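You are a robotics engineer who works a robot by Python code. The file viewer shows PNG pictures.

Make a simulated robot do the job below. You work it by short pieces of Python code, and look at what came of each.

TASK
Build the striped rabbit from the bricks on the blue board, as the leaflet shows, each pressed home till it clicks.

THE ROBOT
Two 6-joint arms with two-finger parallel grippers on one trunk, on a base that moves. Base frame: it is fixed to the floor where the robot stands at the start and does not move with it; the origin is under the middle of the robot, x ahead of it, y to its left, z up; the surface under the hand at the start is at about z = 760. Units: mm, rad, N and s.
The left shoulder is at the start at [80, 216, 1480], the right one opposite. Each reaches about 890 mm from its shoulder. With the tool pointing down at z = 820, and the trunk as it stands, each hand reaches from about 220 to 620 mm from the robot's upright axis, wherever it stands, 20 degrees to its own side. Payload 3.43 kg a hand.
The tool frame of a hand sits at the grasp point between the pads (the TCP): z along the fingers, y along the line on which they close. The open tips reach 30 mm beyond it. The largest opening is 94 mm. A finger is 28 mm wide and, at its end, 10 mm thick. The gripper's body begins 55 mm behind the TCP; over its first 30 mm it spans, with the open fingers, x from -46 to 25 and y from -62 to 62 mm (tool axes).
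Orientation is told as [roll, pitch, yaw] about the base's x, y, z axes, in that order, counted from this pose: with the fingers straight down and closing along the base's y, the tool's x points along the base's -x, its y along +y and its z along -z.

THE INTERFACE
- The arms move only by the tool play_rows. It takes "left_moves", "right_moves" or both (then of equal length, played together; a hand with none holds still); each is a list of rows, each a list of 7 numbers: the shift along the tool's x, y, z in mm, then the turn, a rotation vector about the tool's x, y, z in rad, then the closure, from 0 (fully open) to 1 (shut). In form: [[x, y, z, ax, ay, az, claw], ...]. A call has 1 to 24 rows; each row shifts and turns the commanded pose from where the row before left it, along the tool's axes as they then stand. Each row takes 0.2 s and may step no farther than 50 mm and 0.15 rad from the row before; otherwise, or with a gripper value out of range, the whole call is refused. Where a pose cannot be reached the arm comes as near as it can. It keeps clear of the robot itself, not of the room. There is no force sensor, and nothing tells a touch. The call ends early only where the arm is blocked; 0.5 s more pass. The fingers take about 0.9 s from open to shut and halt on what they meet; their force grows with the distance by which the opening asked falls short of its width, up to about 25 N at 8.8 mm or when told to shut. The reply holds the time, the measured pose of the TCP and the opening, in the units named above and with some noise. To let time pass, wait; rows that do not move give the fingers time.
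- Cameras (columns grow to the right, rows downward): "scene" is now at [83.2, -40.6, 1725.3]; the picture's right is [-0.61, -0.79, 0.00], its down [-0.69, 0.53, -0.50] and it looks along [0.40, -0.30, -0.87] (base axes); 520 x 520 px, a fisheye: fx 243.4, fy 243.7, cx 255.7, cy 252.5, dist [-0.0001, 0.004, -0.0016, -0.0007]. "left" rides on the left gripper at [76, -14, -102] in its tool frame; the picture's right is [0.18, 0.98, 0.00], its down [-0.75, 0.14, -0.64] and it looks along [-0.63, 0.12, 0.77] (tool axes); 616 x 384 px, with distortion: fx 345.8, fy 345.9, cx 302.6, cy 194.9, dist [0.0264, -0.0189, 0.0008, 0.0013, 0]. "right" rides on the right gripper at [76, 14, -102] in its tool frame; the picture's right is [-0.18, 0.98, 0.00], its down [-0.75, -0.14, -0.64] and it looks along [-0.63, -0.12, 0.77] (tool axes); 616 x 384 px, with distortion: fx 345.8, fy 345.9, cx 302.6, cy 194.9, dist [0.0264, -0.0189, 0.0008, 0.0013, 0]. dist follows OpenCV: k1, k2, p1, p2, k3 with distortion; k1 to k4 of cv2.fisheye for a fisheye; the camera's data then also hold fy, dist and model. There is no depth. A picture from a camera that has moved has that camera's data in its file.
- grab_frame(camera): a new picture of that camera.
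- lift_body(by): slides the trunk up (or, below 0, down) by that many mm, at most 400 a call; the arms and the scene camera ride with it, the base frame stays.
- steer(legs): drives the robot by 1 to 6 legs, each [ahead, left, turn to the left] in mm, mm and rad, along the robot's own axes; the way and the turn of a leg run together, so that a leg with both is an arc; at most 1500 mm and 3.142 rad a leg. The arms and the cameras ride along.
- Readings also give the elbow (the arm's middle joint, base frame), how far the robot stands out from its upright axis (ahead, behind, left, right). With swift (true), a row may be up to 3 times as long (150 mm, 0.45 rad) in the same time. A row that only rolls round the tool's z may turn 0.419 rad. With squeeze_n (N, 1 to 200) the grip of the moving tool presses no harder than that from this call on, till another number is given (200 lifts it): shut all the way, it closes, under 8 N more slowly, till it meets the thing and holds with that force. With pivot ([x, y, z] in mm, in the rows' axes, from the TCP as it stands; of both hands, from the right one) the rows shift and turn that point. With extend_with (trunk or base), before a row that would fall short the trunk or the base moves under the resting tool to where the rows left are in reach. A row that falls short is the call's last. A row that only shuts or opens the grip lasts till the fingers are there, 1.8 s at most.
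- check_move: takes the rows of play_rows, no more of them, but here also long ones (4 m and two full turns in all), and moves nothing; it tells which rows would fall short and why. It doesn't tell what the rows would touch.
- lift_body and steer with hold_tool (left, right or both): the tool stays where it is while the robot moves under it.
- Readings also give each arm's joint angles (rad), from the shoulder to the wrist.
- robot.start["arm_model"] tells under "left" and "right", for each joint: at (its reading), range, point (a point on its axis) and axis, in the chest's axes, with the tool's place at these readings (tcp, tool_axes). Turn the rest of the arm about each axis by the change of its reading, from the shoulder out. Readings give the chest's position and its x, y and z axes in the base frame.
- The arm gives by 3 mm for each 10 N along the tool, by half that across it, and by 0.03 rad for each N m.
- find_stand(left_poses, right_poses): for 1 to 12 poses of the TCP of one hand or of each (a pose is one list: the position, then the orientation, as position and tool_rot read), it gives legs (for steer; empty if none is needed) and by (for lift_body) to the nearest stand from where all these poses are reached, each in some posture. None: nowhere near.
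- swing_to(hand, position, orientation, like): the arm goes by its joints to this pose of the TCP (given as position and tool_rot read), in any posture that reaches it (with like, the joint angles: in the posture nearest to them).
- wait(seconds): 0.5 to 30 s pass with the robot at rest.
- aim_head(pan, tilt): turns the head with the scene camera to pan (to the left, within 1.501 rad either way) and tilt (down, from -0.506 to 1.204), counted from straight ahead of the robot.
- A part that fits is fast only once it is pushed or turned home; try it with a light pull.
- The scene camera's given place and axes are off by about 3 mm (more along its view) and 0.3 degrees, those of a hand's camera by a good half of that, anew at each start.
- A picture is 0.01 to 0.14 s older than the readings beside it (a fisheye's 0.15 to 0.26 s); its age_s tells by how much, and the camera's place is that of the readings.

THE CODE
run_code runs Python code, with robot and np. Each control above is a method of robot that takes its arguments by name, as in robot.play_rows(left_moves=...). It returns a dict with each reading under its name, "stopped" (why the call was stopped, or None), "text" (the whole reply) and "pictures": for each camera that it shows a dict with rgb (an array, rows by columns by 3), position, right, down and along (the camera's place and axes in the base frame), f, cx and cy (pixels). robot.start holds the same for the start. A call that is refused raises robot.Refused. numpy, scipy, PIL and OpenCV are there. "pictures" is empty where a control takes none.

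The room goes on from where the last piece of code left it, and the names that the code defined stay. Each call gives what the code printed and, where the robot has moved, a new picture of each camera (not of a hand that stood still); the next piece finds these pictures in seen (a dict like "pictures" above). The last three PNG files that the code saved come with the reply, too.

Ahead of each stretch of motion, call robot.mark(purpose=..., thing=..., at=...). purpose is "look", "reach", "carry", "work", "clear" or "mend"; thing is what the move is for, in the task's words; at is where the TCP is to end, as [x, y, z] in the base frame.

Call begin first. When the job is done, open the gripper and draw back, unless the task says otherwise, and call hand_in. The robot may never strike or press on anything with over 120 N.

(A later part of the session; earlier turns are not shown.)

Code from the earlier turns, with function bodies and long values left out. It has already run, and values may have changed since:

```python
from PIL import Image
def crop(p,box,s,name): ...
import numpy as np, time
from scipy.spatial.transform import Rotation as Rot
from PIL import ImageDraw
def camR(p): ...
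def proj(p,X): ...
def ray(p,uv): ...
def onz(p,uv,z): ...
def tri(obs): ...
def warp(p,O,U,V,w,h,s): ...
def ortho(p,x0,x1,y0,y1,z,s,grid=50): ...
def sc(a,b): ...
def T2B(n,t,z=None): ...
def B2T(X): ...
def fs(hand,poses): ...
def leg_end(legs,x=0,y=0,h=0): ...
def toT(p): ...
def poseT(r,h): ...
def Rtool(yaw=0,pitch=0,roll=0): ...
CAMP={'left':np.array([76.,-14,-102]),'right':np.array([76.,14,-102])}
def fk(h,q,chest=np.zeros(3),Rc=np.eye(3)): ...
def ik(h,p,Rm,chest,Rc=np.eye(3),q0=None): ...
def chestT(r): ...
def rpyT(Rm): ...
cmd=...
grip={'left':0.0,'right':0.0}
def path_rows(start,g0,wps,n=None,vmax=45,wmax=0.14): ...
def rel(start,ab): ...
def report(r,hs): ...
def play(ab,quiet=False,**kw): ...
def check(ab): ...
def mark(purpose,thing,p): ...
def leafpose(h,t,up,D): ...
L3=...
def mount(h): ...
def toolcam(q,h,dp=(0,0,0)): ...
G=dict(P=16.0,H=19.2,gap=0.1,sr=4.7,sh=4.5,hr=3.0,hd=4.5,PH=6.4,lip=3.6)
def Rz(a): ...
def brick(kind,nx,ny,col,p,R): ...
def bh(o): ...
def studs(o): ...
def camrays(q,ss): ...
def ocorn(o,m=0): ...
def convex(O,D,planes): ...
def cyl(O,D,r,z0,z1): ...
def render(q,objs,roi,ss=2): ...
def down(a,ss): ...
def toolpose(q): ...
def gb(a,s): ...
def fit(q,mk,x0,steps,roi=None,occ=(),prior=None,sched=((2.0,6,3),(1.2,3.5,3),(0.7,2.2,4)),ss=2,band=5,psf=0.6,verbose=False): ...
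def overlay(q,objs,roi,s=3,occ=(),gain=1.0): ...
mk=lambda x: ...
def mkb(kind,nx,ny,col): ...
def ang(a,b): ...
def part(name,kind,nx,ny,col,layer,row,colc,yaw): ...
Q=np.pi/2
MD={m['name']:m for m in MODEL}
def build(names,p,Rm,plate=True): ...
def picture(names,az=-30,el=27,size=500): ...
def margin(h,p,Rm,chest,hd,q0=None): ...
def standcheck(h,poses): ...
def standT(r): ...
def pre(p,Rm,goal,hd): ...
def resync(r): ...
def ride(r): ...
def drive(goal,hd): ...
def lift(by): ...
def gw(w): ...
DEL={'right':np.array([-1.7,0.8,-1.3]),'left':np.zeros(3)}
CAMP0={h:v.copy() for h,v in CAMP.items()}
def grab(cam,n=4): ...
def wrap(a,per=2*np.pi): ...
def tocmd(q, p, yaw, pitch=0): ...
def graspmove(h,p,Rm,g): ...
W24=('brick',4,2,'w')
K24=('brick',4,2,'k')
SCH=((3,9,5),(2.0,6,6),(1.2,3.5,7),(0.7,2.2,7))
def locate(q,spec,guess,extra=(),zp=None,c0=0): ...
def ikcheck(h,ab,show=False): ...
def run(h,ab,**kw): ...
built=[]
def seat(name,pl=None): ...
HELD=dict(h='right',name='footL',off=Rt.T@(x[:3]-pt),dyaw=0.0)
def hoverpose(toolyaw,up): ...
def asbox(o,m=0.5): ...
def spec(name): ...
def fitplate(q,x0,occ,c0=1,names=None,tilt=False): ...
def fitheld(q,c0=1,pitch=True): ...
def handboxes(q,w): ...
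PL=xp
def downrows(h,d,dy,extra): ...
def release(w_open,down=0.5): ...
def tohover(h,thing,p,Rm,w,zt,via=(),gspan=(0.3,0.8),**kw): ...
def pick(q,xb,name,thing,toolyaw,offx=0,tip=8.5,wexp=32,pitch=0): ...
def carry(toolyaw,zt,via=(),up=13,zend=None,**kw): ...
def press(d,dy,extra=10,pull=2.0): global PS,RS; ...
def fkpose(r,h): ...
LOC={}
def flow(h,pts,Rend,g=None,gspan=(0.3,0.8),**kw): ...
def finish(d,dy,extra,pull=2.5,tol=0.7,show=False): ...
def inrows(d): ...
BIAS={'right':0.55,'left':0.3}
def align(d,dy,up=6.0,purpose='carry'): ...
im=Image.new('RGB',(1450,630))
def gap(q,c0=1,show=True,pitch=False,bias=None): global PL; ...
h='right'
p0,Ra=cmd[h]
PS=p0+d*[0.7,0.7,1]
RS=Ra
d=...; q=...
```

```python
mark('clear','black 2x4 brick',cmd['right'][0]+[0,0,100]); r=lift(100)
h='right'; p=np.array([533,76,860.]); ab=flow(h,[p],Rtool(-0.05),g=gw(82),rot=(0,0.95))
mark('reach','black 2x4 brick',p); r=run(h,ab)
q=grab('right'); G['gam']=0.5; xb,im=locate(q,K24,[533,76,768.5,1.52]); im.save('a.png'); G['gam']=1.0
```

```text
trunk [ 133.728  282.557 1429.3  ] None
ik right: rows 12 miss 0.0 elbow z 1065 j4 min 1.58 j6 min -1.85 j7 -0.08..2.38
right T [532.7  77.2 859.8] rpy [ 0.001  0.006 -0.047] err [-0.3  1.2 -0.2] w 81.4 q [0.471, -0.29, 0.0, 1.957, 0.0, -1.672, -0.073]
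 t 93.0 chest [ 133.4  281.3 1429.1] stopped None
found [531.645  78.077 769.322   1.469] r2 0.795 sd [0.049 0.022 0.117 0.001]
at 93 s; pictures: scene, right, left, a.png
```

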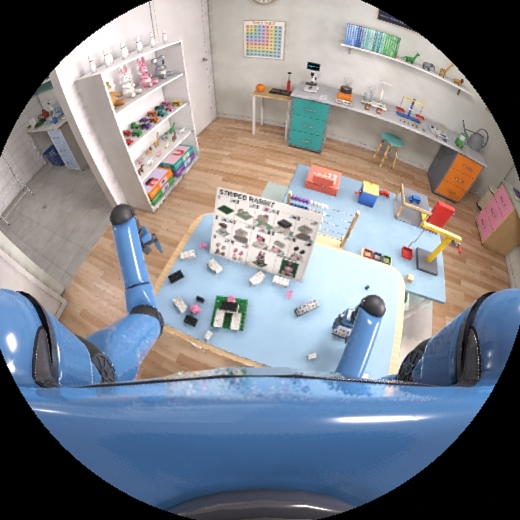

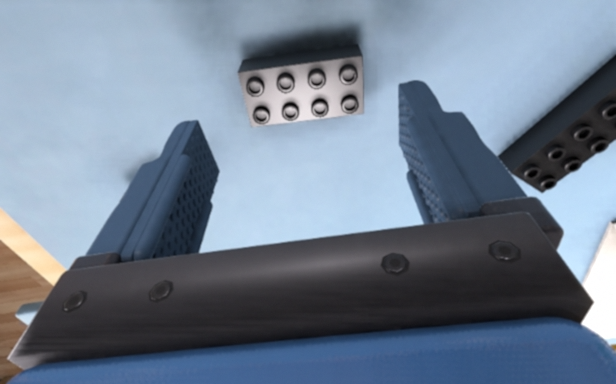

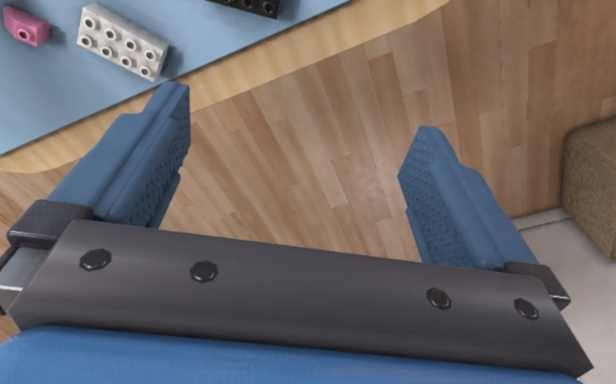

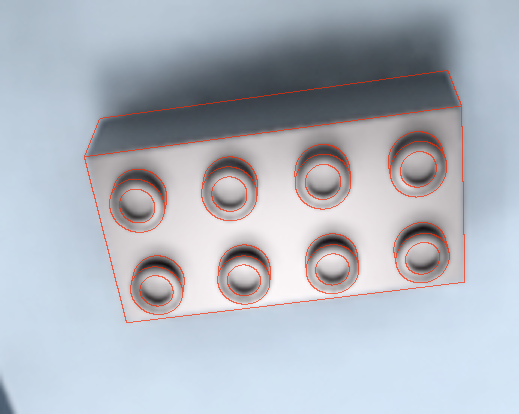

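```python
def carry(toolyaw,zt,via=(),up=12,zend=None,stand=(0,0),pitch=0,**kw):
    h=HELD['h']; s,_=seat(HELD['name']); Rm=Rtool(toolyaw,pitch); p=s+[0,0,up]-Rm@HELD['off']+Rz(PL[3])@[stand[0],stand[1],0]; c0=cmd[h][0]
    ab=flow(h,[[c0[0],c0[1],kw.pop('z0',zt)]]+[[v[0],v[1],v[2] if len(v)>2 else zt] for v in via]+[[p[0],p[1],zend or max(zt,p[2]+20)],p],Rm,**kw)
    mark('carry',HELD['thing'],p); return run(h,ab)
pick(q,xb,'b2f','black 2x4 brick',xb[3]-Q,offx=0.0,tip=9.5,wexp=64)
carry(PL[3],870,z0=845,up=12,zend=885,stand=(-5,0))
q=grab('right'); d,dy=gap(q,c0=0)
```

```text
ik right: rows 6 miss 0.0 elbow z 1070 j4 min 1.78 j6 min -1.62 j7 -0.04..-0.01
right T [534.2  75.4 807.8] rpy [ 0.003  0.001 -0.096] err [ 0.  -1.2  0.2] w 62.7 q [0.476, -0.271, 0.0, 1.777, 0.003, -1.508, -0.028]
 t 95.5 chest [ 133.3  281.4 1429.1] stopped None
ik right: rows 14 miss 0.0 elbow z 1065 j4 min 1.36 j6 min -1.73 j7 -0.01..0.95
right T [451.  509.4 847.5] rpy [0.002 0.003 0.224] err [-1.   2.   1.1] w 62.7 q [-0.82, 0.227, 0.0, 1.356, 0.003, -1.585, 0.948]
 t 98.7 chest [ 133.6  280.9 1429.1] stopped None
hand [ 1.47  0.02 39.45] dyaw 1.566 r2 0.476 | plate [471.222 514.368 769.124   0.221] r2 0.718 | to seat (rows,cols,z) [  5.69  -0.26 -12.87] turn 0.004
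at 99 s; pictures: scene, right, a.png
```

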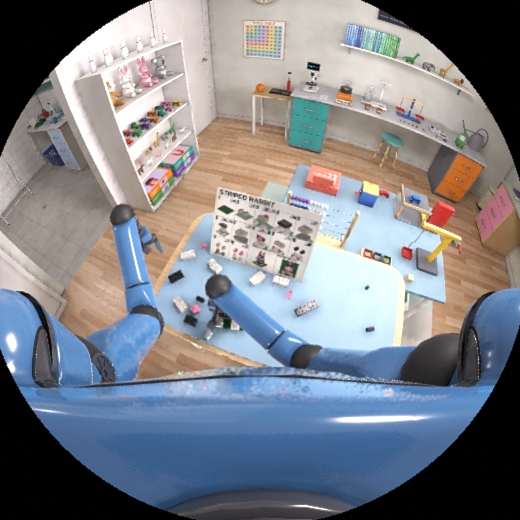

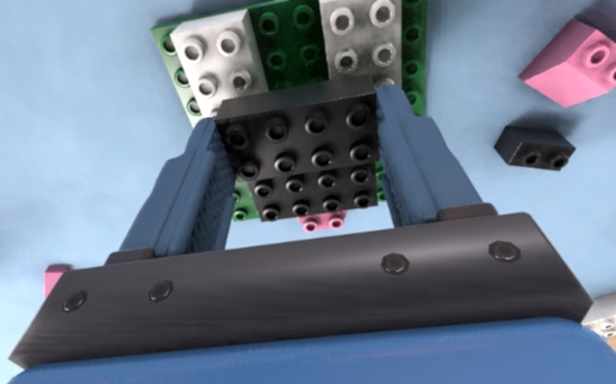

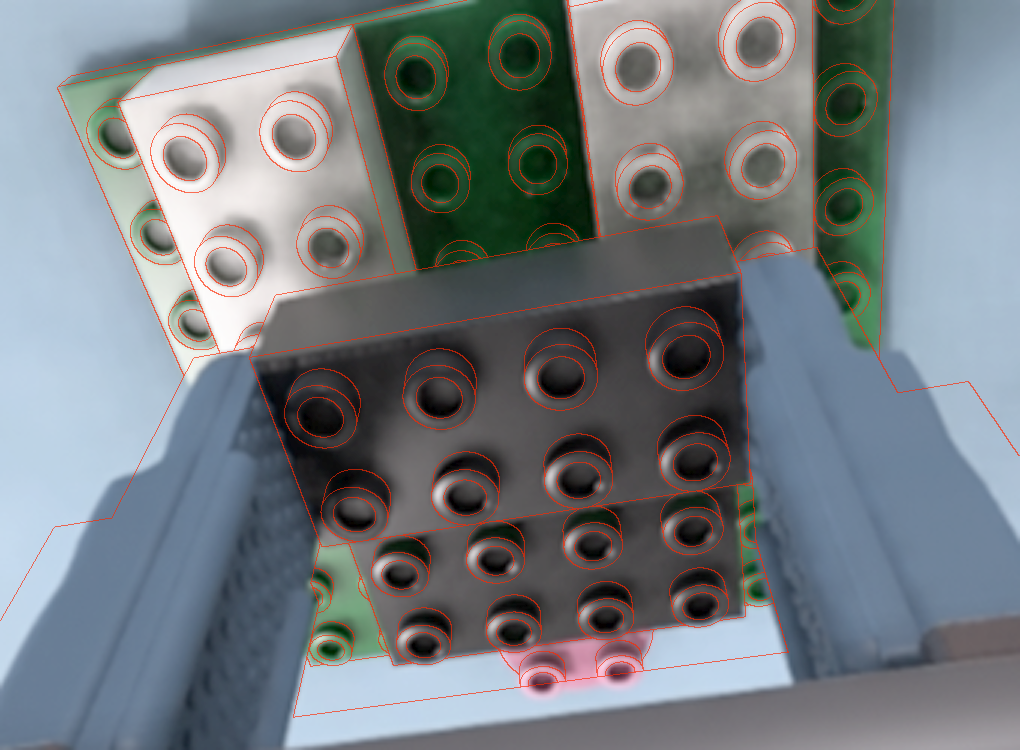

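```python
BIASK=0.4
def finish(d,dy,extra,pull=3.0,tol=0.75,show=False,stand=(0,0),maxalign=3):
    global PS
    h=HELD['h']; so=Rz(PL[3])@[stand[0],stand[1],0]
    for k in range(maxalign):
        align(d+(so if k==0 else 0),dy,6.3 if k==0 else 5.6)
        q=grab(h); d,dy=gap(q,c0=0,show=False)
        if np.hypot(*d[:2])<tol and abs(dy)<0.012: break
    else: raise RuntimeError('not lined up')
    z0=HELD['off'][2]
    press(d*[.8,.8,1],dy,extra=extra,pull=None)
    q=grab(h); d,dy=gap(q,c0=0,show=False); print('pressed: slip %.2f gap %.2f'%(z0-HELD['off'][2],-d[2]))
    if -d[2]>1.0: raise RuntimeError('not home')
    return pullcheck(pull,z0-HELD['off'][2],show)
def pullcheck(pull=3.0,slip=0,show=False):
    global PS
    h=HELD['h']; PS=PS-[0,0,max(slip,0)]
    mark('work',HELD['thing'],PS); play({h:path_rows(cmd[h],1,[(PS+[0,0,pull],RS,1,8)])},quiet=True)
    q=grab(h); d,dy=gap(q,c0=0,show=show); print('pulled: gap %.2f, model lifted %.1f'%(-d[2],PL[2]-769.1))
    return q,d,dy
HELD['bias']=BIASK
q,d,dy=finish(d,dy,extra=10,stand=(-0.3,0))
```

```text
hand [ 1.69  0.1  39.07] dyaw 1.567 r2 0.473 | plate [469.311 513.091 768.64    0.223] r2 0.741 | to seat (rows,cols,z) [ 0.94  0.21 -6.92] turn 0.004
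hand [ 1.49  0.07 39.43] dyaw 1.567 r2 0.487 | plate [470.905 512.82  770.004   0.223] r2 0.733 | to seat (rows,cols,z) [ 0.64  0.24 -5.05] turn -0.005
right T [457.  510.8 835.6] rpy [0.008 0.001 0.232] err [-1.6  1.7 12.1] w 62.7 q [-0.808, 0.246, 0.0, 1.288, 0.007, -1.529, 0.929]
 t 101.4 chest [ 130.3  280.  1429.4] stopped None
hand [ 1.6  -0.06 39.49] dyaw 1.564 r2 0.51 | plate [470.839 514.142 768.942   0.23 ] r2 0.724 | to seat (rows,cols,z) [ 0.36  0.08 -0.4 ] turn 0.005
pressed: slip -0.06 gap 0.40
hand [ 1.41  0.14 39.7 ] dyaw 1.569 r2 0.52 | plate [472.107 513.946 771.882   0.224] r2 0.717 | to seat (rows,cols,z) [ 0.1  -0.11 -0.06] turn 0.003
pulled: gap 0.06, model lifted 2.8
at 102 s; pictures: scene, right
```

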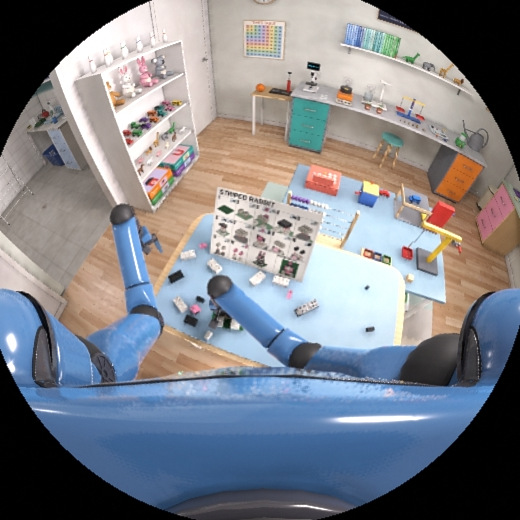

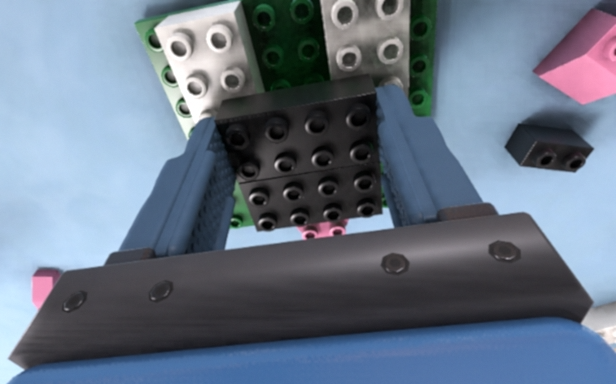

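```python
release(74,down=0.5)
x0=LOC['W4']
r=tohover('right','white 2x4 brick',(x0[0]-2,x0[1],860),Rtool(x0[3]),52,872)
q=grab('right'); xb,im=locate(q,W24,x0); im.save('b.png')
LOC['W5'],_=locate(q,W24,[666,367,768.8,1.586])
assert np.linalg.norm(xb[:3]-x0[:3])<6
pick(q,xb,'w3R','white 2x4 brick',xb[3],offx=1.0,tip=9.5)
carry(PL[3],880,z0=865,up=12,zend=888)
q=grab('right'); d,dy=gap(q,c0=0)
```

```text
opened to 73.4
ik right: rows 8 miss 0.0 elbow z 1086 j4 min 1.06 j6 min -1.64 j7 0.93..1.27
right T [641.8 461.7 861.6] rpy [ 0.002  0.001 -0.474] err [-0.3 -1.1  1.6] w 51.7 q [-0.428, 0.442, 0.0, 1.086, 0.0, -1.525, 1.253]
 t 105.2 chest [ 133.   282.  1429.9] stopped None
found [647.237 462.478 769.553  -0.472] r2 0.857 sd [0.029 0.024 0.077 0.001]
found [667.59  371.304 767.103   1.402] r2 0.523 sd [0.589 0.51  0.797 0.022]
ik right: rows 6 miss 0.0 elbow z 1124 j4 min 0.76 j6 min -1.45 j7 1.24..1.25
right T [643.9 461.8 807.8] rpy [-0.001 -0.001 -0.464] err [-2.9 -0.8  1.6] w 30.7 q [-0.426, 0.518, 0.0, 0.784, -0.002, -1.304, 1.241]
 t 107.7 chest [ 133.   281.9 1429.9] stopped None
ik right: rows 8 miss 0.0 elbow z 1085 j4 min 0.85 j6 min -1.69 j7 0.88..1.24
right T [475.5 500.3 866. ] rpy [-0.005  0.003  0.226] err [-1.2  1.7  0.4] w 30.7 q [-0.764, 0.232, 0.0, 1.408, 0.0, -1.648, 0.888]
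 t 109.8 chest [ 133.5  281.9 1429.9] stopped None
hand [-1.82 -0.02 39.28] dyaw 0.001 r2 0.652 | plate [471.62  513.18  768.881   0.224] r2 0.655 | to seat (rows,cols,z) [ -2.21  -2.04 -13.49] turn -0.004
at 110 s; pictures: scene, right, b.png, a.png
```

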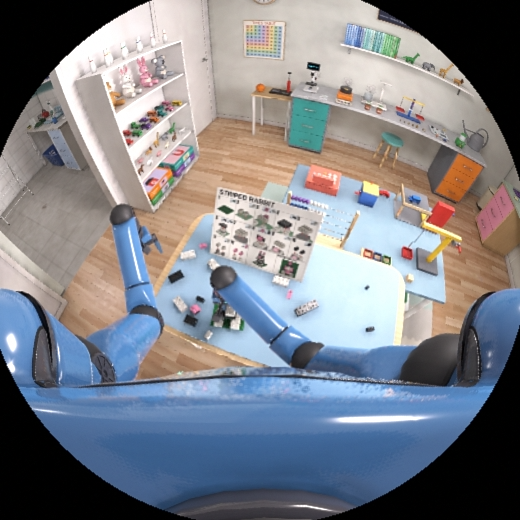

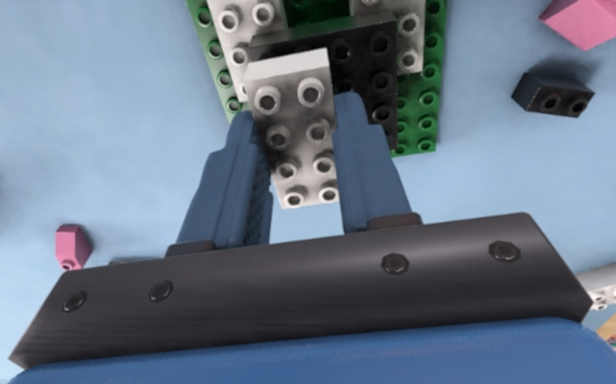

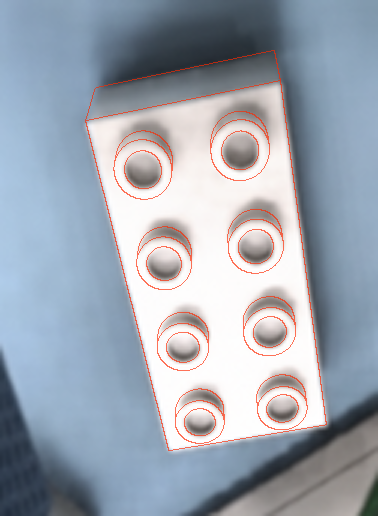

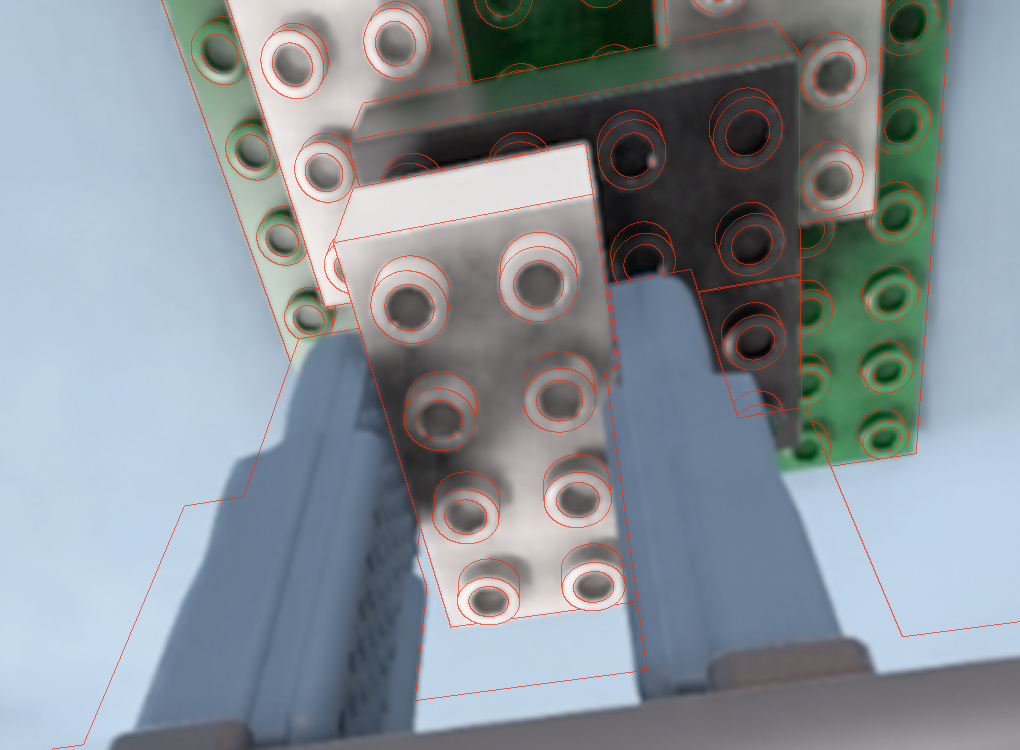

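```python
q,d,dy=finish(d,dy,extra=12.5)
```

```text
hand [-1.77 -0.05 39.24] dyaw 0.000 r2 0.654 | plate [473.259 513.319 769.438   0.221] r2 0.653 | to seat (rows,cols,z) [-0.36  0.1  -6.7 ] turn -0.004
right T [473.6 496.2 851.8] rpy [ 0.    -0.003  0.22 ] err [-1.   0.1 12.6] w 31.0 q [-0.764, 0.227, 0.0, 1.367, -0.002, -1.593, 0.899]
 t 112.1 chest [ 131.4  279.5 1429.2] stopped None
hand [-1.78 -0.15 38.32] dyaw -0.000 r2 0.694 | plate [470.974 513.197 769.749   0.218] r2 0.658 | to seat (rows,cols,z) [-0.29  0.28  0.  ] turn 0.001
pressed: slip 0.92 gap -0.00
hand [-1.86  0.01 37.98] dyaw 0.001 r2 0.68 | plate [470.09  512.98  771.604   0.221] r2 0.636 | to seat (rows,cols,z) [-0.44  0.06  0.07] turn 0.002
pulled: gap -0.07, model lifted 2.5
at 113 s; pictures: scene, right
```

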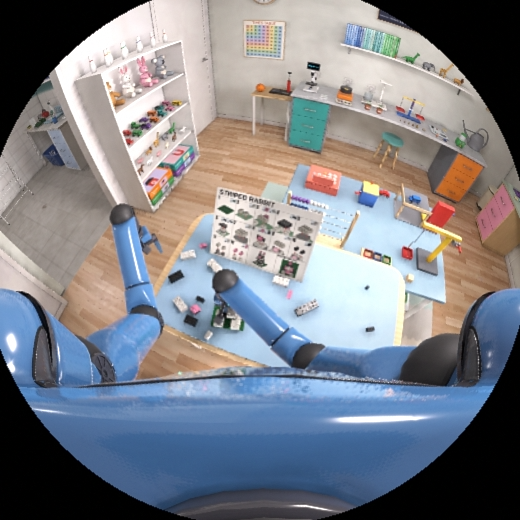

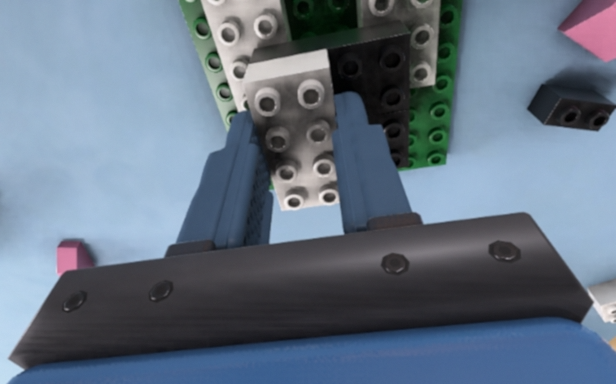

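```python
release(44,down=0.5)
x0=np.array([666,367,768.8,1.586])
r=tohover('right','white 2x4 brick',(x0[0]-3,x0[1],860),Rtool(x0[3]-Q),80,888)
q=grab('right'); xb,im=locate(q,W24,x0); im.save('b.png')
assert np.linalg.norm(xb[:3]-x0[:3])<6
pick(q,xb,'w3L','white 2x4 brick',xb[3]-Q,offx=0.0,tip=9.5,wexp=64)
carry(PL[3]-Q,895,z0=868,up=12,zend=900,stand=(0,5))
q=grab('right'); d,dy=gap(q,c0=0)
```

```text
opened to 43.5
ik right: rows 8 miss 0.0 elbow z 1084 j4 min 1.28 j6 min -1.70 j7 0.58..0.90
right T [661.1 366.9 858.1] rpy [-0.003  0.003  0.022] err [-1.9 -0.1 -1.9] w 79.4 q [-0.251, 0.297, 0.0, 1.297, 0.0, -1.6, 0.581]
 t 116.4 chest [ 132.8  281.2 1431. ] stopped None
found [667.259 368.26  768.731   1.59 ] r2 0.833 sd [0.039 0.017 0.079 0.001]
ik right: rows 6 miss 0.0 elbow z 1098 j4 min 1.05 j6 min -1.54 j7 0.58..0.58
right T [669.3 366.9 810. ] rpy [-0.004  0.004  0.013] err [ 0.3 -0.1  1. ] w 62.3 q [-0.243, 0.349, 0.0, 1.063, -0.002, -1.417, 0.581]
 t 119.0 chest [ 132.7  281.1 1431. ] stopped None
ik right: rows 14 miss 0.0 elbow z 1090 j4 min 1.10 j6 min -1.71 j7 0.58..2.51
right T [464.1 535.  865.1] rpy [ 0.001 -0.003 -1.349] err [-1.4  1.5 -0.5] w 62.3 q [-0.82, 0.312, 0.0, 1.292, -0.003, -1.609, 2.52]
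 t 122.2 chest [ 132.9  281.  1431. ] stopped None
hand [ 0.6   0.04 41.46] dyaw 1.571 r2 0.812 | plate [471.762 512.554 769.974   0.22 ] r2 0.742 | to seat (rows,cols,z) [  2.74  -7.44 -10.51] turn -0.003
at 122 s; pictures: scene, right, b.png, a.png
```

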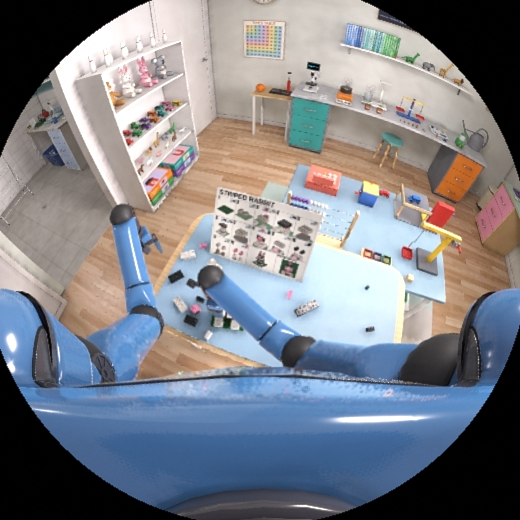

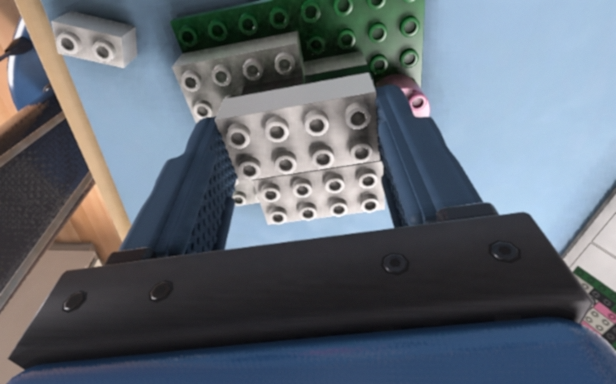

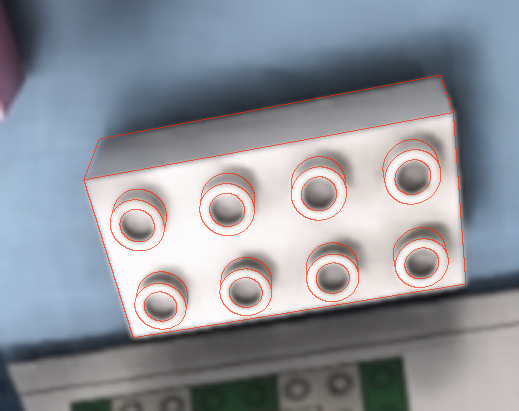

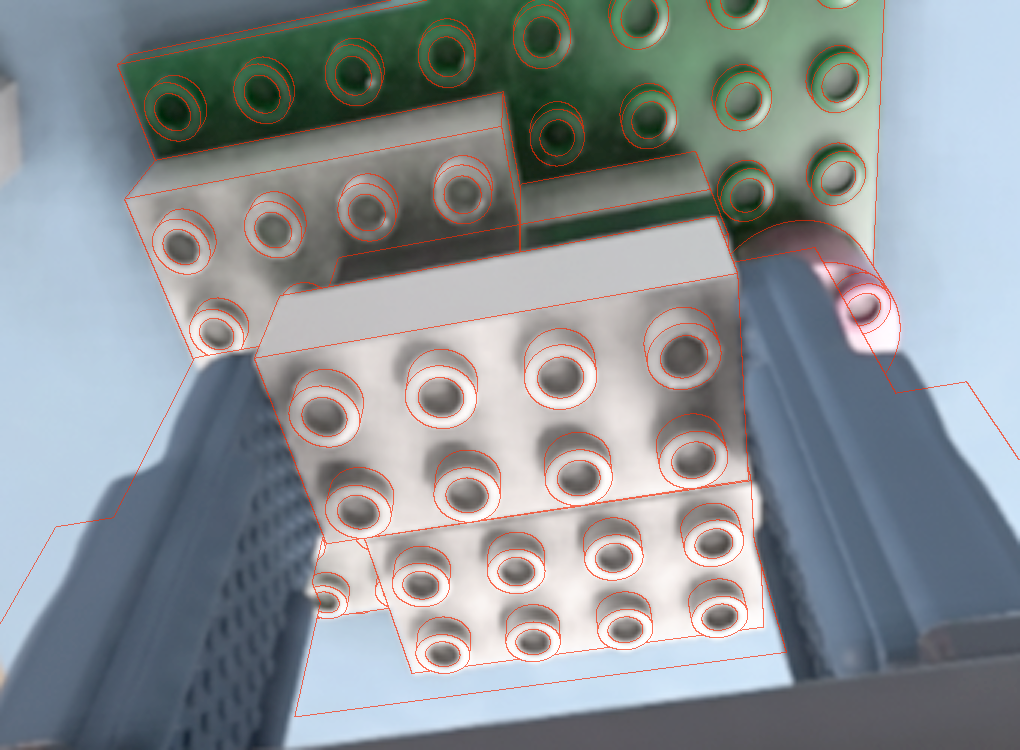

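```python
q,d,dy=finish(d,dy,extra=12.5,stand=(0,0.2))
```

```text
hand [ 0.63 -0.02 41.33] dyaw 1.569 r2 0.819 | plate [472.439 514.242 769.      0.219] r2 0.75 | to seat (rows,cols,z) [ 0.34  0.16 -7.48] turn -0.003
right T [468.2 528.2 851.3] rpy [ 0.002  0.002 -1.355] err [-1.8  1.   9.9] w 63.2 q [-0.801, 0.307, 0.0, 1.255, 0.0, -1.564, 2.508]
 t 125.0 chest [ 131.2  279.7 1430. ] stopped None
hand [ 0.04 -0.07 39.03] dyaw 1.573 r2 0.828 | plate [471.777 513.314 769.189   0.218] r2 0.733 | to seat (rows,cols,z) [-0.16  0.07 -0.1 ] turn -0.001
pressed: slip 2.30 gap 0.10
hand [ 0.08  0.05 38.85] dyaw 1.574 r2 0.826 | plate [471.993 512.026 771.974   0.217] r2 0.701 | to seat (rows,cols,z) [-0.21  0.18  0.07] turn -0.000
pulled: gap -0.07, model lifted 2.9
at 126 s; pictures: scene, right
```

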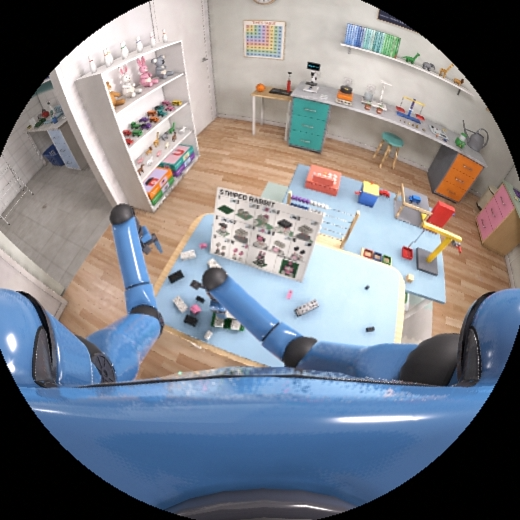

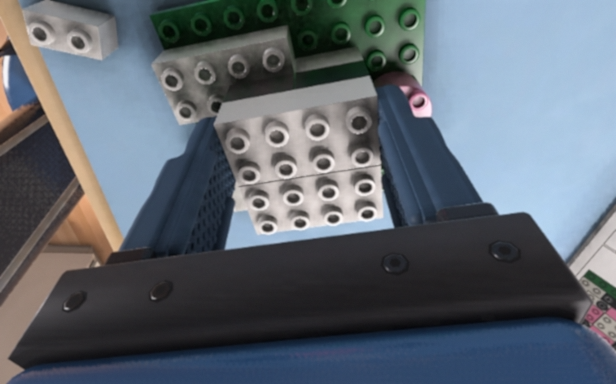

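```python
release(74,down=0.5)
x0=LOC['k26'].copy(); x0[2]=768.8
r=tohover('right','black 2x6 brick',(x0[0]-4,x0[1]+4,862),Rtool(x0[3]),52,890,via=[(530,390)],gspan=(0.4,1))
q=grab('right'); G['gam']=0.5; xb,im=locate(q,('brick',6,2,'k'),x0); im.save('b.png'); G['gam']=1
assert np.linalg.norm(xb[:3]-x0[:3])<6
pick(q,xb,'arms','black 2x6 brick',xb[3],offx=1.0,tip=10)
HELD['bias']=BIASK
carry(PL[3]-Q,900,z0=870,up=12,zend=908,via=[(530,370,895)])
q=grab('right'); d,dy=gap(q,c0=0)
```

```text
opened to 73.6
ik right: rows 10 miss 0.0 elbow z 1066 j4 min 1.33 j6 min -1.76 j7 1.19..2.51
right T [583.5 238.5 862.5] rpy [-0.001  0.    -0.782] err [-1.8 -0.5  0.5] w 51.3 q [-0.065, -0.075, 0.0, 1.768, -0.002, -1.695, 1.199]
 t 129.4 chest [ 134.4  283.1 1430.4] stopped None
found [590.715 237.061 769.342  -0.783] r2 0.71 sd [0.027 0.033 0.087 0.001]
ik right: rows 6 miss 0.0 elbow z 1066 j4 min 1.57 j6 min -1.64 j7 1.17..1.18
right T [592.  236.5 809.7] rpy [-0.003 -0.002 -0.782] err [-0.8  1.8  1. ] w 30.5 q [-0.045, -0.047, 0.0, 1.571, -0.002, -1.527, 1.18]
 t 131.6 chest [ 134.5  283.1 1430.4] stopped None
ik right: rows 11 miss 0.0 elbow z 1067 j4 min 1.48 j6 min -1.79 j7 1.17..2.52
right T [455.9 507.5 885.9] rpy [-0.005 -0.001 -1.354] err [-0.7 -0.1  0.6] w 30.5 q [-0.813, 0.225, 0.0, 1.48, 0.002, -1.71, 2.519]
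 t 134.3 chest [ 133.4  281.1 1429.8] stopped None
hand [ 0.94  0.15 40.47] dyaw 0.004 r2 0.655 | plate [473.213 514.443 768.372   0.218] r2 0.809 | to seat (rows,cols,z) [  2.39   0.64 -12.72] turn -0.005
at 134 s; pictures: scene, right, b.png, a.png
```

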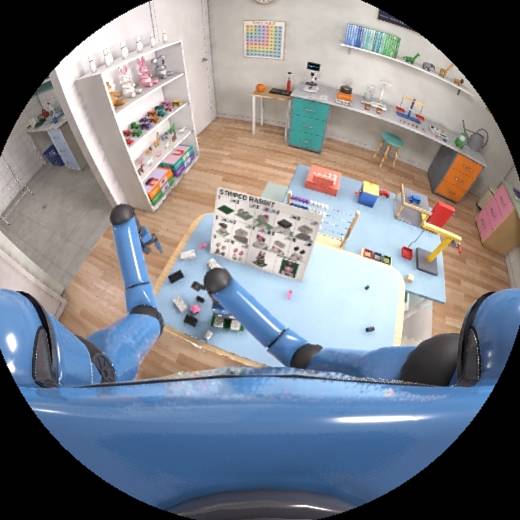

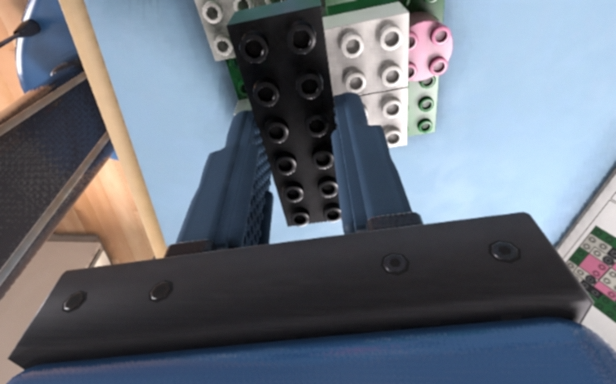

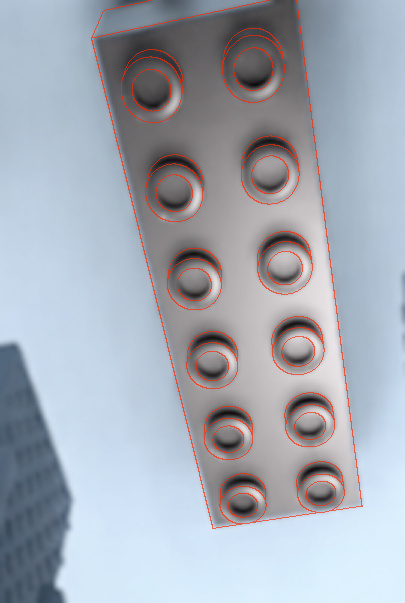

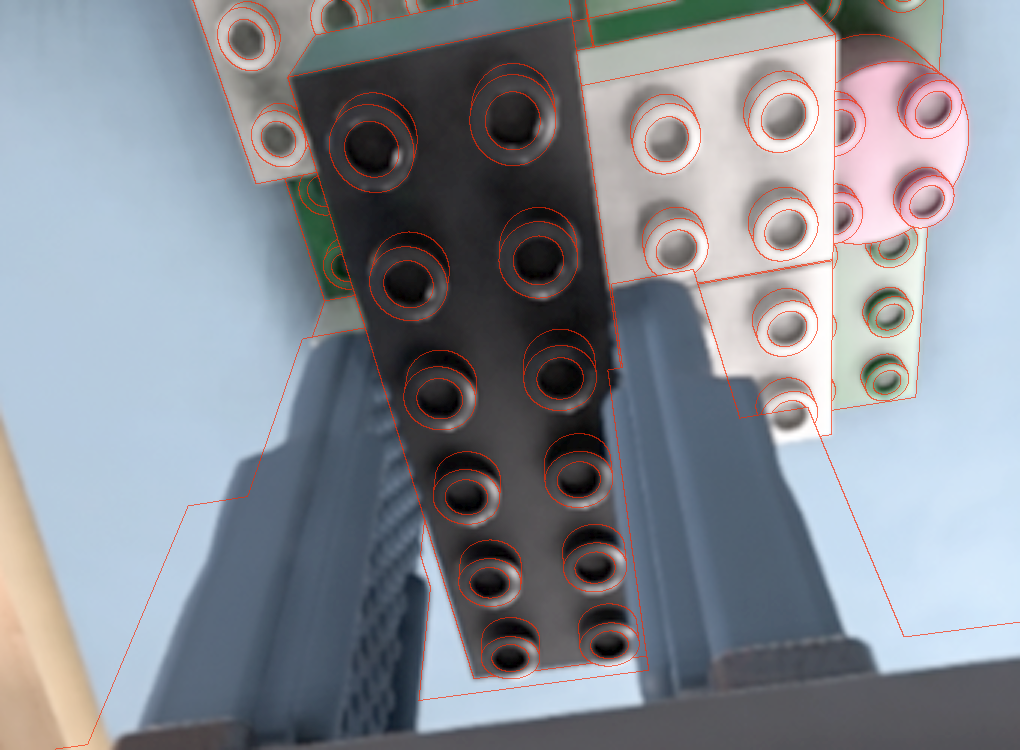

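```python
q,d,dy=finish(d,dy,extra=12.5)
```

```text
hand [ 1.02  0.03 40.37] dyaw 0.003 r2 0.64 | plate [472.745 512.902 768.161   0.217] r2 0.78 | to seat (rows,cols,z) [-0.32 -0.1  -4.73] turn 0.004
right T [457.4 508.3 872.1] rpy [ 0.003 -0.002 -1.351] err [-1.2 -0.3 10.4] w 30.6 q [-0.81, 0.236, 0.0, 1.422, -0.002, -1.66, 2.515]
 t 136.5 chest [ 131.5  278.6 1430.9] stopped None
hand [ 1.01  0.05 40.24] dyaw 0.003 r2 0.647 | plate [472.815 513.717 769.34    0.221] r2 0.779 | to seat (rows,cols,z) [-0.25  0.07  0.12] turn -0.001
pressed: slip 0.13 gap -0.12
hand [ 0.98  0.1  40.24] dyaw 0.002 r2 0.649 | plate [472.312 513.503 774.005   0.22 ] r2 0.776 | to seat (rows,cols,z) [-0.24  0.1   0.17] turn -0.001
pulled: gap -0.17, model lifted 4.9
at 137 s; pictures: scene, right
```

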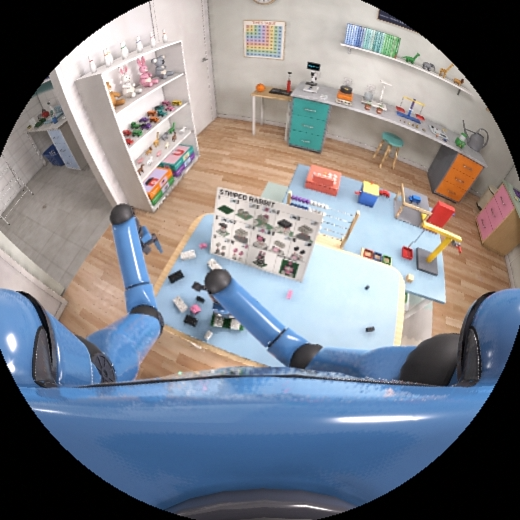

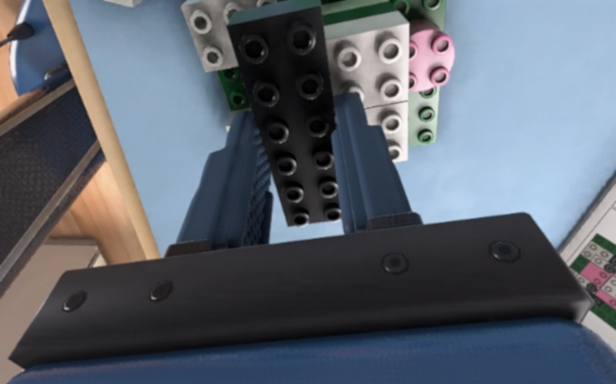

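```python
release(44,down=2.0)
c0=cmd['right'][0]
abr=flow('right',[[c0[0],c0[1],905],[620,160,895],[757,-2,862]],Rtool(-1.0),g=gw(40),gspan=(0.4,1))
abl=flow('left',[[530,792,862]],Rtool(1.0),g=gw(82),vmax=20)
abl=[(cmd['left'][0],cmd['left'][1],grip['left'])]*(len(abr)-len(abl))+abl
ikcheck('right',abr); ikcheck('left',abl); c=check({'left':abl,'right':abr}); print(c['text'])
assert 'every row' in c['text']
mark('reach','black 2x4 brick',abl[-1][0]); r=play({'left':abl,'right':abr})
L5=grab('left',6)
im=Image.new('RGB',(1000,1000)); d_=ImageDraw.Draw(im)
boxes=[(L3,94.1,(140,70,220,150)),(L3,94.1,(380,110,460,190)),(L5,L5['w'],(150,70,230,150)),(L5,L5['w'],(365,110,445,190))]
for k,(q,w,b) in enumerate(boxes):
    a=Image.fromarray(q['rgb']).crop(b).resize((480,480),Image.BICUBIC); o=((k%2)*500,(k//2)*500); im.paste(a,o); tc=toolcam(q,'left')
    for s in(1,-1):
        for xx in(14,-14):
            uv=proj(tc,np.array([xx,s*(w/2+1.07),30.])); u,v=(uv+.5-b[:2])*6
            if 0<u<480 and 0<v<480: d_.ellipse([o[0]+u-3,o[1]+v-3,o[0]+u+3,o[1]+v+3],outline='red'); print(k,s,xx,round(o[0]+u),round(o[1]+v))
im.save('a.png')
```

```text
opened to 43.6
ik right: rows 16 miss 0.0 elbow z 1065 j4 min 1.18 j6 min -1.81 j7 0.77..2.51
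ik left: rows 16 miss 0.0 elbow z 1104 j4 min 1.19 j6 min -1.95 j7 0.28..0.38
every row is in reach
left T [530.8 790.6 863.6] rpy [-0.001  0.     1.004] err [ 0.8 -1.4  1.6] w 81.8 q [0.264, 0.374, 0.0, 1.197, 0.0, -1.571, 0.389]
right T [754.7  -3.1 863.2] rpy [-0.003  0.    -1.001] err [-2.3 -1.1  1.2] w 40.2 q [0.579, 0.384, 0.0, 1.178, -0.002, -1.566, 0.773]
 t 142.3 chest [ 134.1  282.2 1429.3] stopped None
0 -1 14 293 100
0 -1 -14 303 460
1 1 14 739 101
1 1 -14 599 411
2 -1 14 329 617
2 -1 -14 327 974
3 1 14 747 587
3 1 -14 614 900
at 142 s; pictures: scene, right, left, a.png
```

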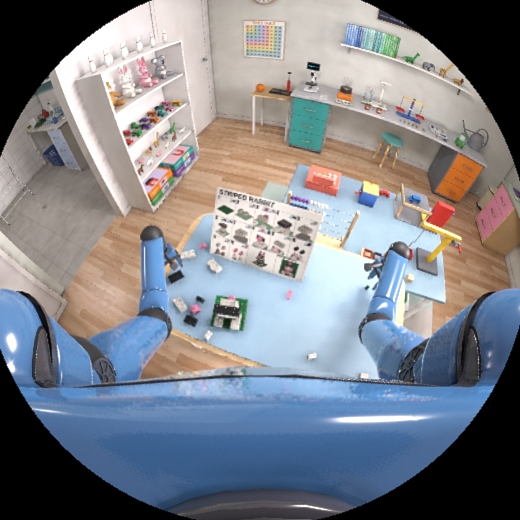

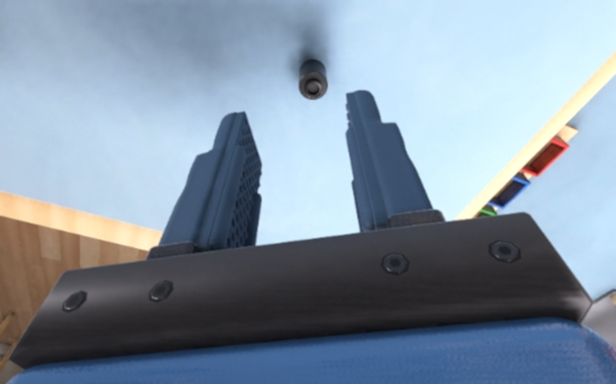

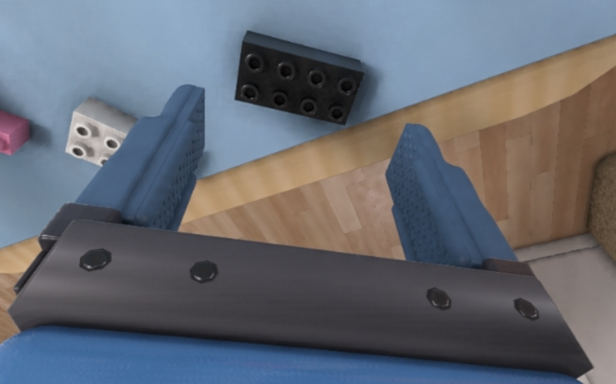

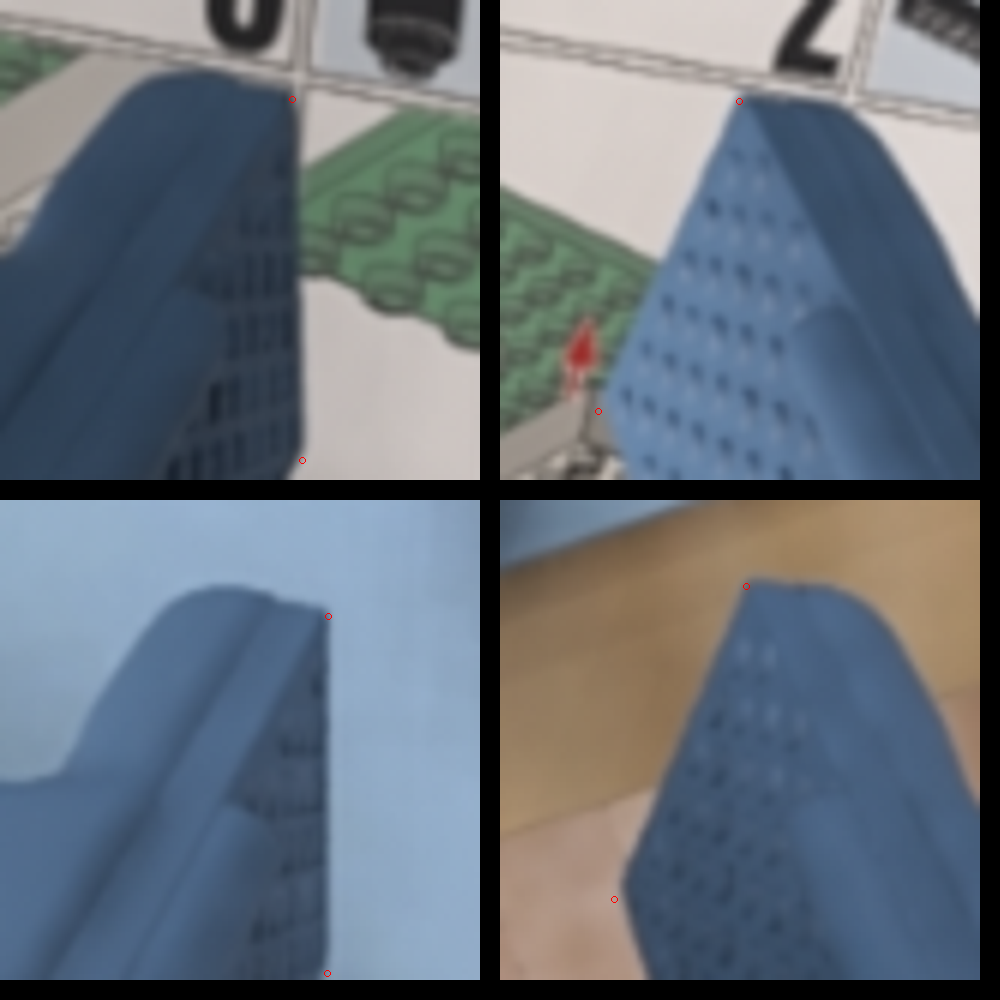

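```python
DEL['left']=np.array([-0.5,-0.07,-0.4]); CAMP['left']=CAMP0['left']+DEL['left']
q=grab('left'); G['gam']=0.4; xb,im=locate(q,K24,[531,792,768.8,-0.6]); im.save('b.png'); G['gam']=1
assert np.linalg.norm(xb[:3]-[531,792,768.8])<8
pick(q,xb,'b4b','black 2x4 brick',xb[3]+Q,offx=4.5,tip=10,wexp=64)
qg=grab('left'); G['gam']=0.35; xh,ih,oh=fitheld(qg,0,False); G['gam']=1; pt,Rt=toolpose(qg); print('in hand on the board',Rt.T@(xh[:3]-pt),xh,ih['r2'])
HELD['off']=Rt.T@(xh[:3]-pt); HELD['bias']=0.3
carry(PL[3],905,z0=880,up=12,zend=915,stand=(6,0))
q=grab('left'); d,dy=gap(q,c0=0)
```

```text
found [532.185 788.772 767.144  -0.631] r2 0.814 sd [0.02  0.031 0.077 0.001]
ik left: rows 6 miss 0.0 elbow z 1108 j4 min 0.91 j6 min -1.50 j7 0.32..0.35
left T [535.  791.8 807. ] rpy [0.002 0.004 0.935] err [ 0.6 -0.7  2. ] w 62.7 q [0.258, 0.436, 0.0, 0.916, -0.002, -1.356, 0.326]
 t 144.9 chest [ 134.2  282.4 1429.3] stopped None
in hand on the board [ 4.465 -0.038 39.739] [533.255 785.698 766.338  -0.632   0.   ] 0.798
ik left: rows 11 miss 0.0 elbow z 1068 j4 min 0.99 j6 min -1.84 j7 0.17..0.32
left T [497.1 519.4 884.8] rpy [0.001 0.002 0.217] err [-1.1  0.  -0.2] w 62.7 q [-0.33, 0.019, 0.0, 1.74, 0.0, -1.761, 0.197]
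 t 147.6 chest [ 134.3  282.6 1429.3] stopped None
hand [ 4.65 -0.08 39.53] dyaw -1.566 r2 0.624 | plate [473.337 510.965 768.556   0.22 ] r2 0.676 | to seat (rows,cols,z) [ -4.54  -1.29 -14.15] turn -0.004
at 148 s; pictures: scene, left, b.png, a.png
```

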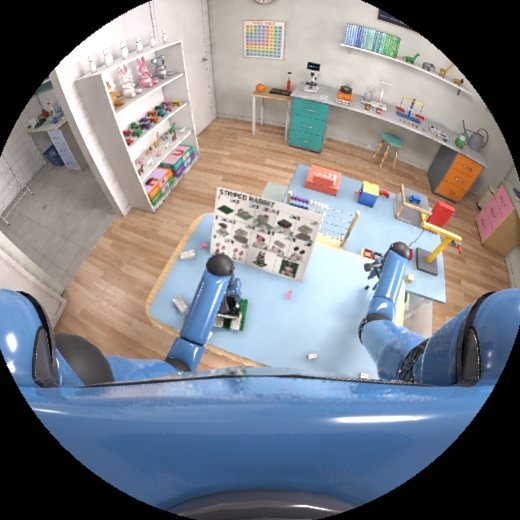

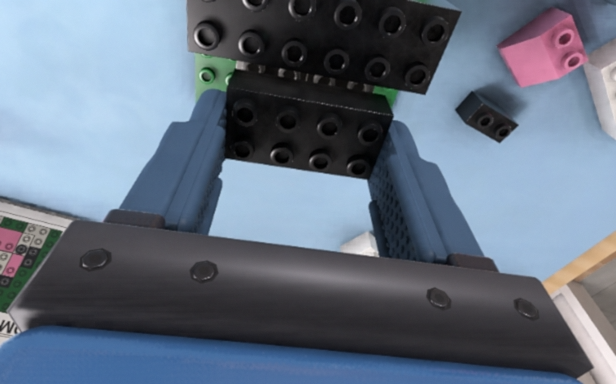

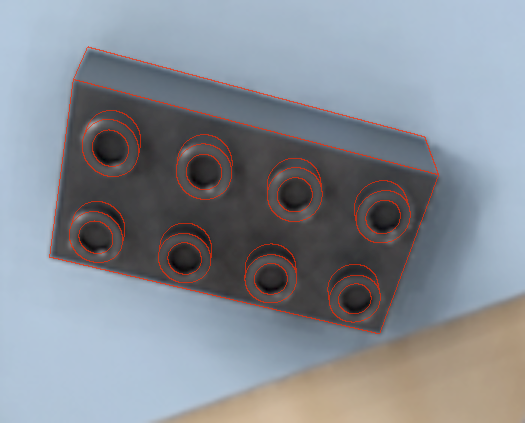

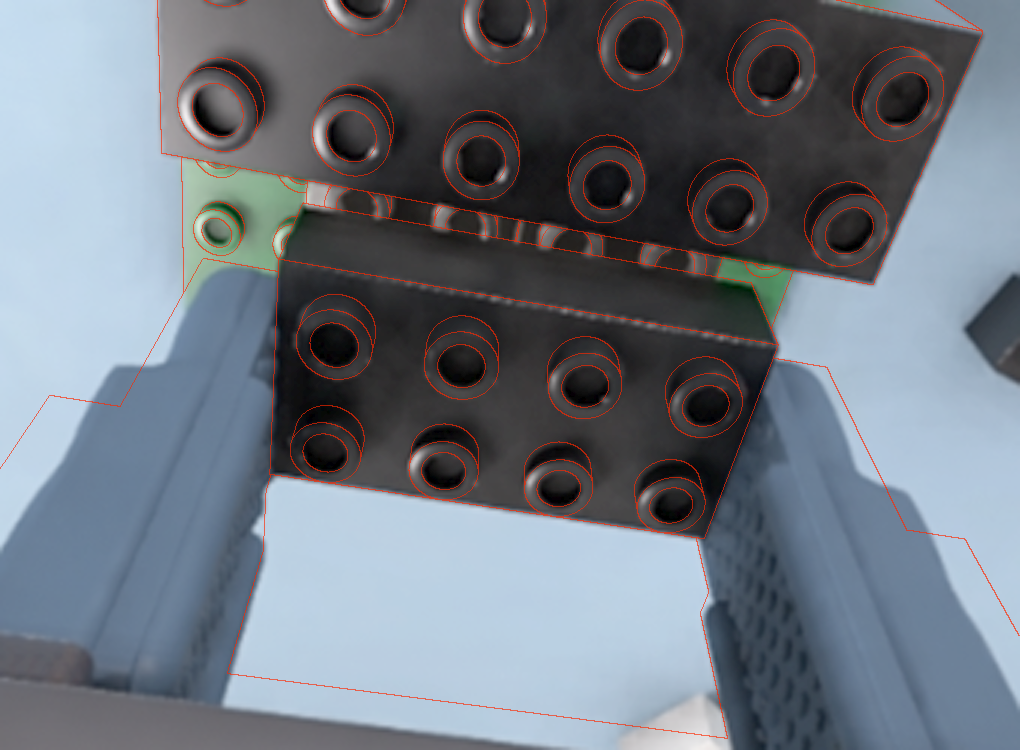

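```python
def fitheld(q,c0=1,pitch=False,occ=()):
    pt,Rt=toolpose(q); sp=spec(HELD['name']); y0=rpyT(Rt)[2]; ay=Rt[:,1]
    mk=lambda x:[brick(*sp,x[:3],Rot.from_rotvec(ay*x[4]).as_matrix()@Rz(x[3]))]
    st=[.3,.3,.5,.012 if sp[1]>2 else .03,0.015 if pitch else 0]
    if sp[:3]==('round',1,1): st[3]=0
    x,inf=fit(q,mk,[*(pt+Rt@HELD['off']),y0+HELD['dyaw'],0],st,occ=handboxes(q,q['w']+2)+list(occ),prior=[3,3,2,.2 if sp[0]=='round' else .005,.01],sched=SCH[c0:])
    return x,inf,mk(x)
def gap(q,c0=1,show=True,pitch=False,bias=None):
    global PL
    h=q['cam']; pt,Rt=toolpose(q); hb=handboxes(q,q['w']+2); m=MD[HELD['name']]
    xh=np.r_[pt+Rt@HELD['off'],rpyT(Rt)[2]+HELD['dyaw'],0]; oh=[brick(*spec(m['name']),xh[:3],Rz(xh[3]))]; ih=dict(r2='fixed')
    G['gam']=0.7; xp,ip,op=fitplate(q,PL,hb+[asbox(oh[0],1.0)],c0=c0); s,sy=seat(m['name'],xp)
    if not HELD.get('fixed'):
        nb=[o for n,o in zip(built,op[1:]) if MD[n]['layer']>=m['layer']]
        G['gam']=dict(w=1.3,k=0.35,p=1.0)[m['col']]; xh,ih,oh=fitheld(q,max(c0,1),pitch,nb)
    G['gam']=1.0
    per=np.pi if m['nx']!=m['ny'] else np.pi/2
    HELD['off']=Rt.T@(xh[:3]-pt); HELD['dyaw']=xh[3]-rpyT(Rt)[2]; PL=xp
    v=xh[:3]+[0,0,20]-q['position']; b=HELD.get('bias',BIAS[h]) if bias is None else bias
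    d=s-(xh[:3]+v/v[2]*b); dy=wrap(sy-xh[3],per) if spec(HELD['name'])[:3]!=('round',1,1) else 0
    print('hand',HELD['off'].round(2),'dyaw %.3f'%HELD['dyaw'],'r2',ih['r2'],'| plate',xp.round(3),'r2',ip['r2'],'| to seat (rows,cols,z)',inrows(d).round(2),'turn %.3f'%dy)
    if show:
        c=proj(q,xh[:3]); u0=int(np.clip(c[0]-170,0,616-340)); overlay(q,op+oh,(u0,0,u0+340,250),3,hb,gain=1.5).save('a.png')
    return d,dy
q,d,dy=finish(d,dy,extra=12.5,stand=(0.2,0))
```

```text
hand [ 5.61 -0.24 38.28] dyaw -1.566 r2 0.723 | plate [472.664 511.249 768.344   0.217] r2 0.643 | to seat (rows,cols,z) [-0.42  1.22 -8.2 ] turn -0.007
hand [ 5.59 -0.24 38.27] dyaw -1.565 r2 0.802 | plate [472.209 512.937 768.219   0.218] r2 0.625 | to seat (rows,cols,z) [ 0.55  0.16 -5.72] turn 0.001
left T [494.1 517.  868.1] rpy [ 0.002 -0.003  0.209] err [ 0.1 -1.4 11.7] w 62.9 q [-0.333, 0.012, 0.0, 1.689, 0.0, -1.698, 0.192]
 t 150.6 chest [ 131.2  280.5 1430. ] stopped None
hand [ 5.54 -0.16 36.19] dyaw -1.567 r2 0.831 | plate [474.524 511.791 768.271   0.214] r2 0.62 | to seat (rows,cols,z) [ 0.15 -0.03  0.28] turn -0.000
pressed: slip 2.08 gap -0.28
hand [ 5.41 -0.18 36.3 ] dyaw -1.568 r2 0.826 | plate [473.863 513.243 771.752   0.213] r2 0.6 | to seat (rows,cols,z) [ 0.05 -0.01  0.5 ] turn 0.001
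pulled: gap -0.50, model lifted 2.7
at 152 s; pictures: scene, left
```

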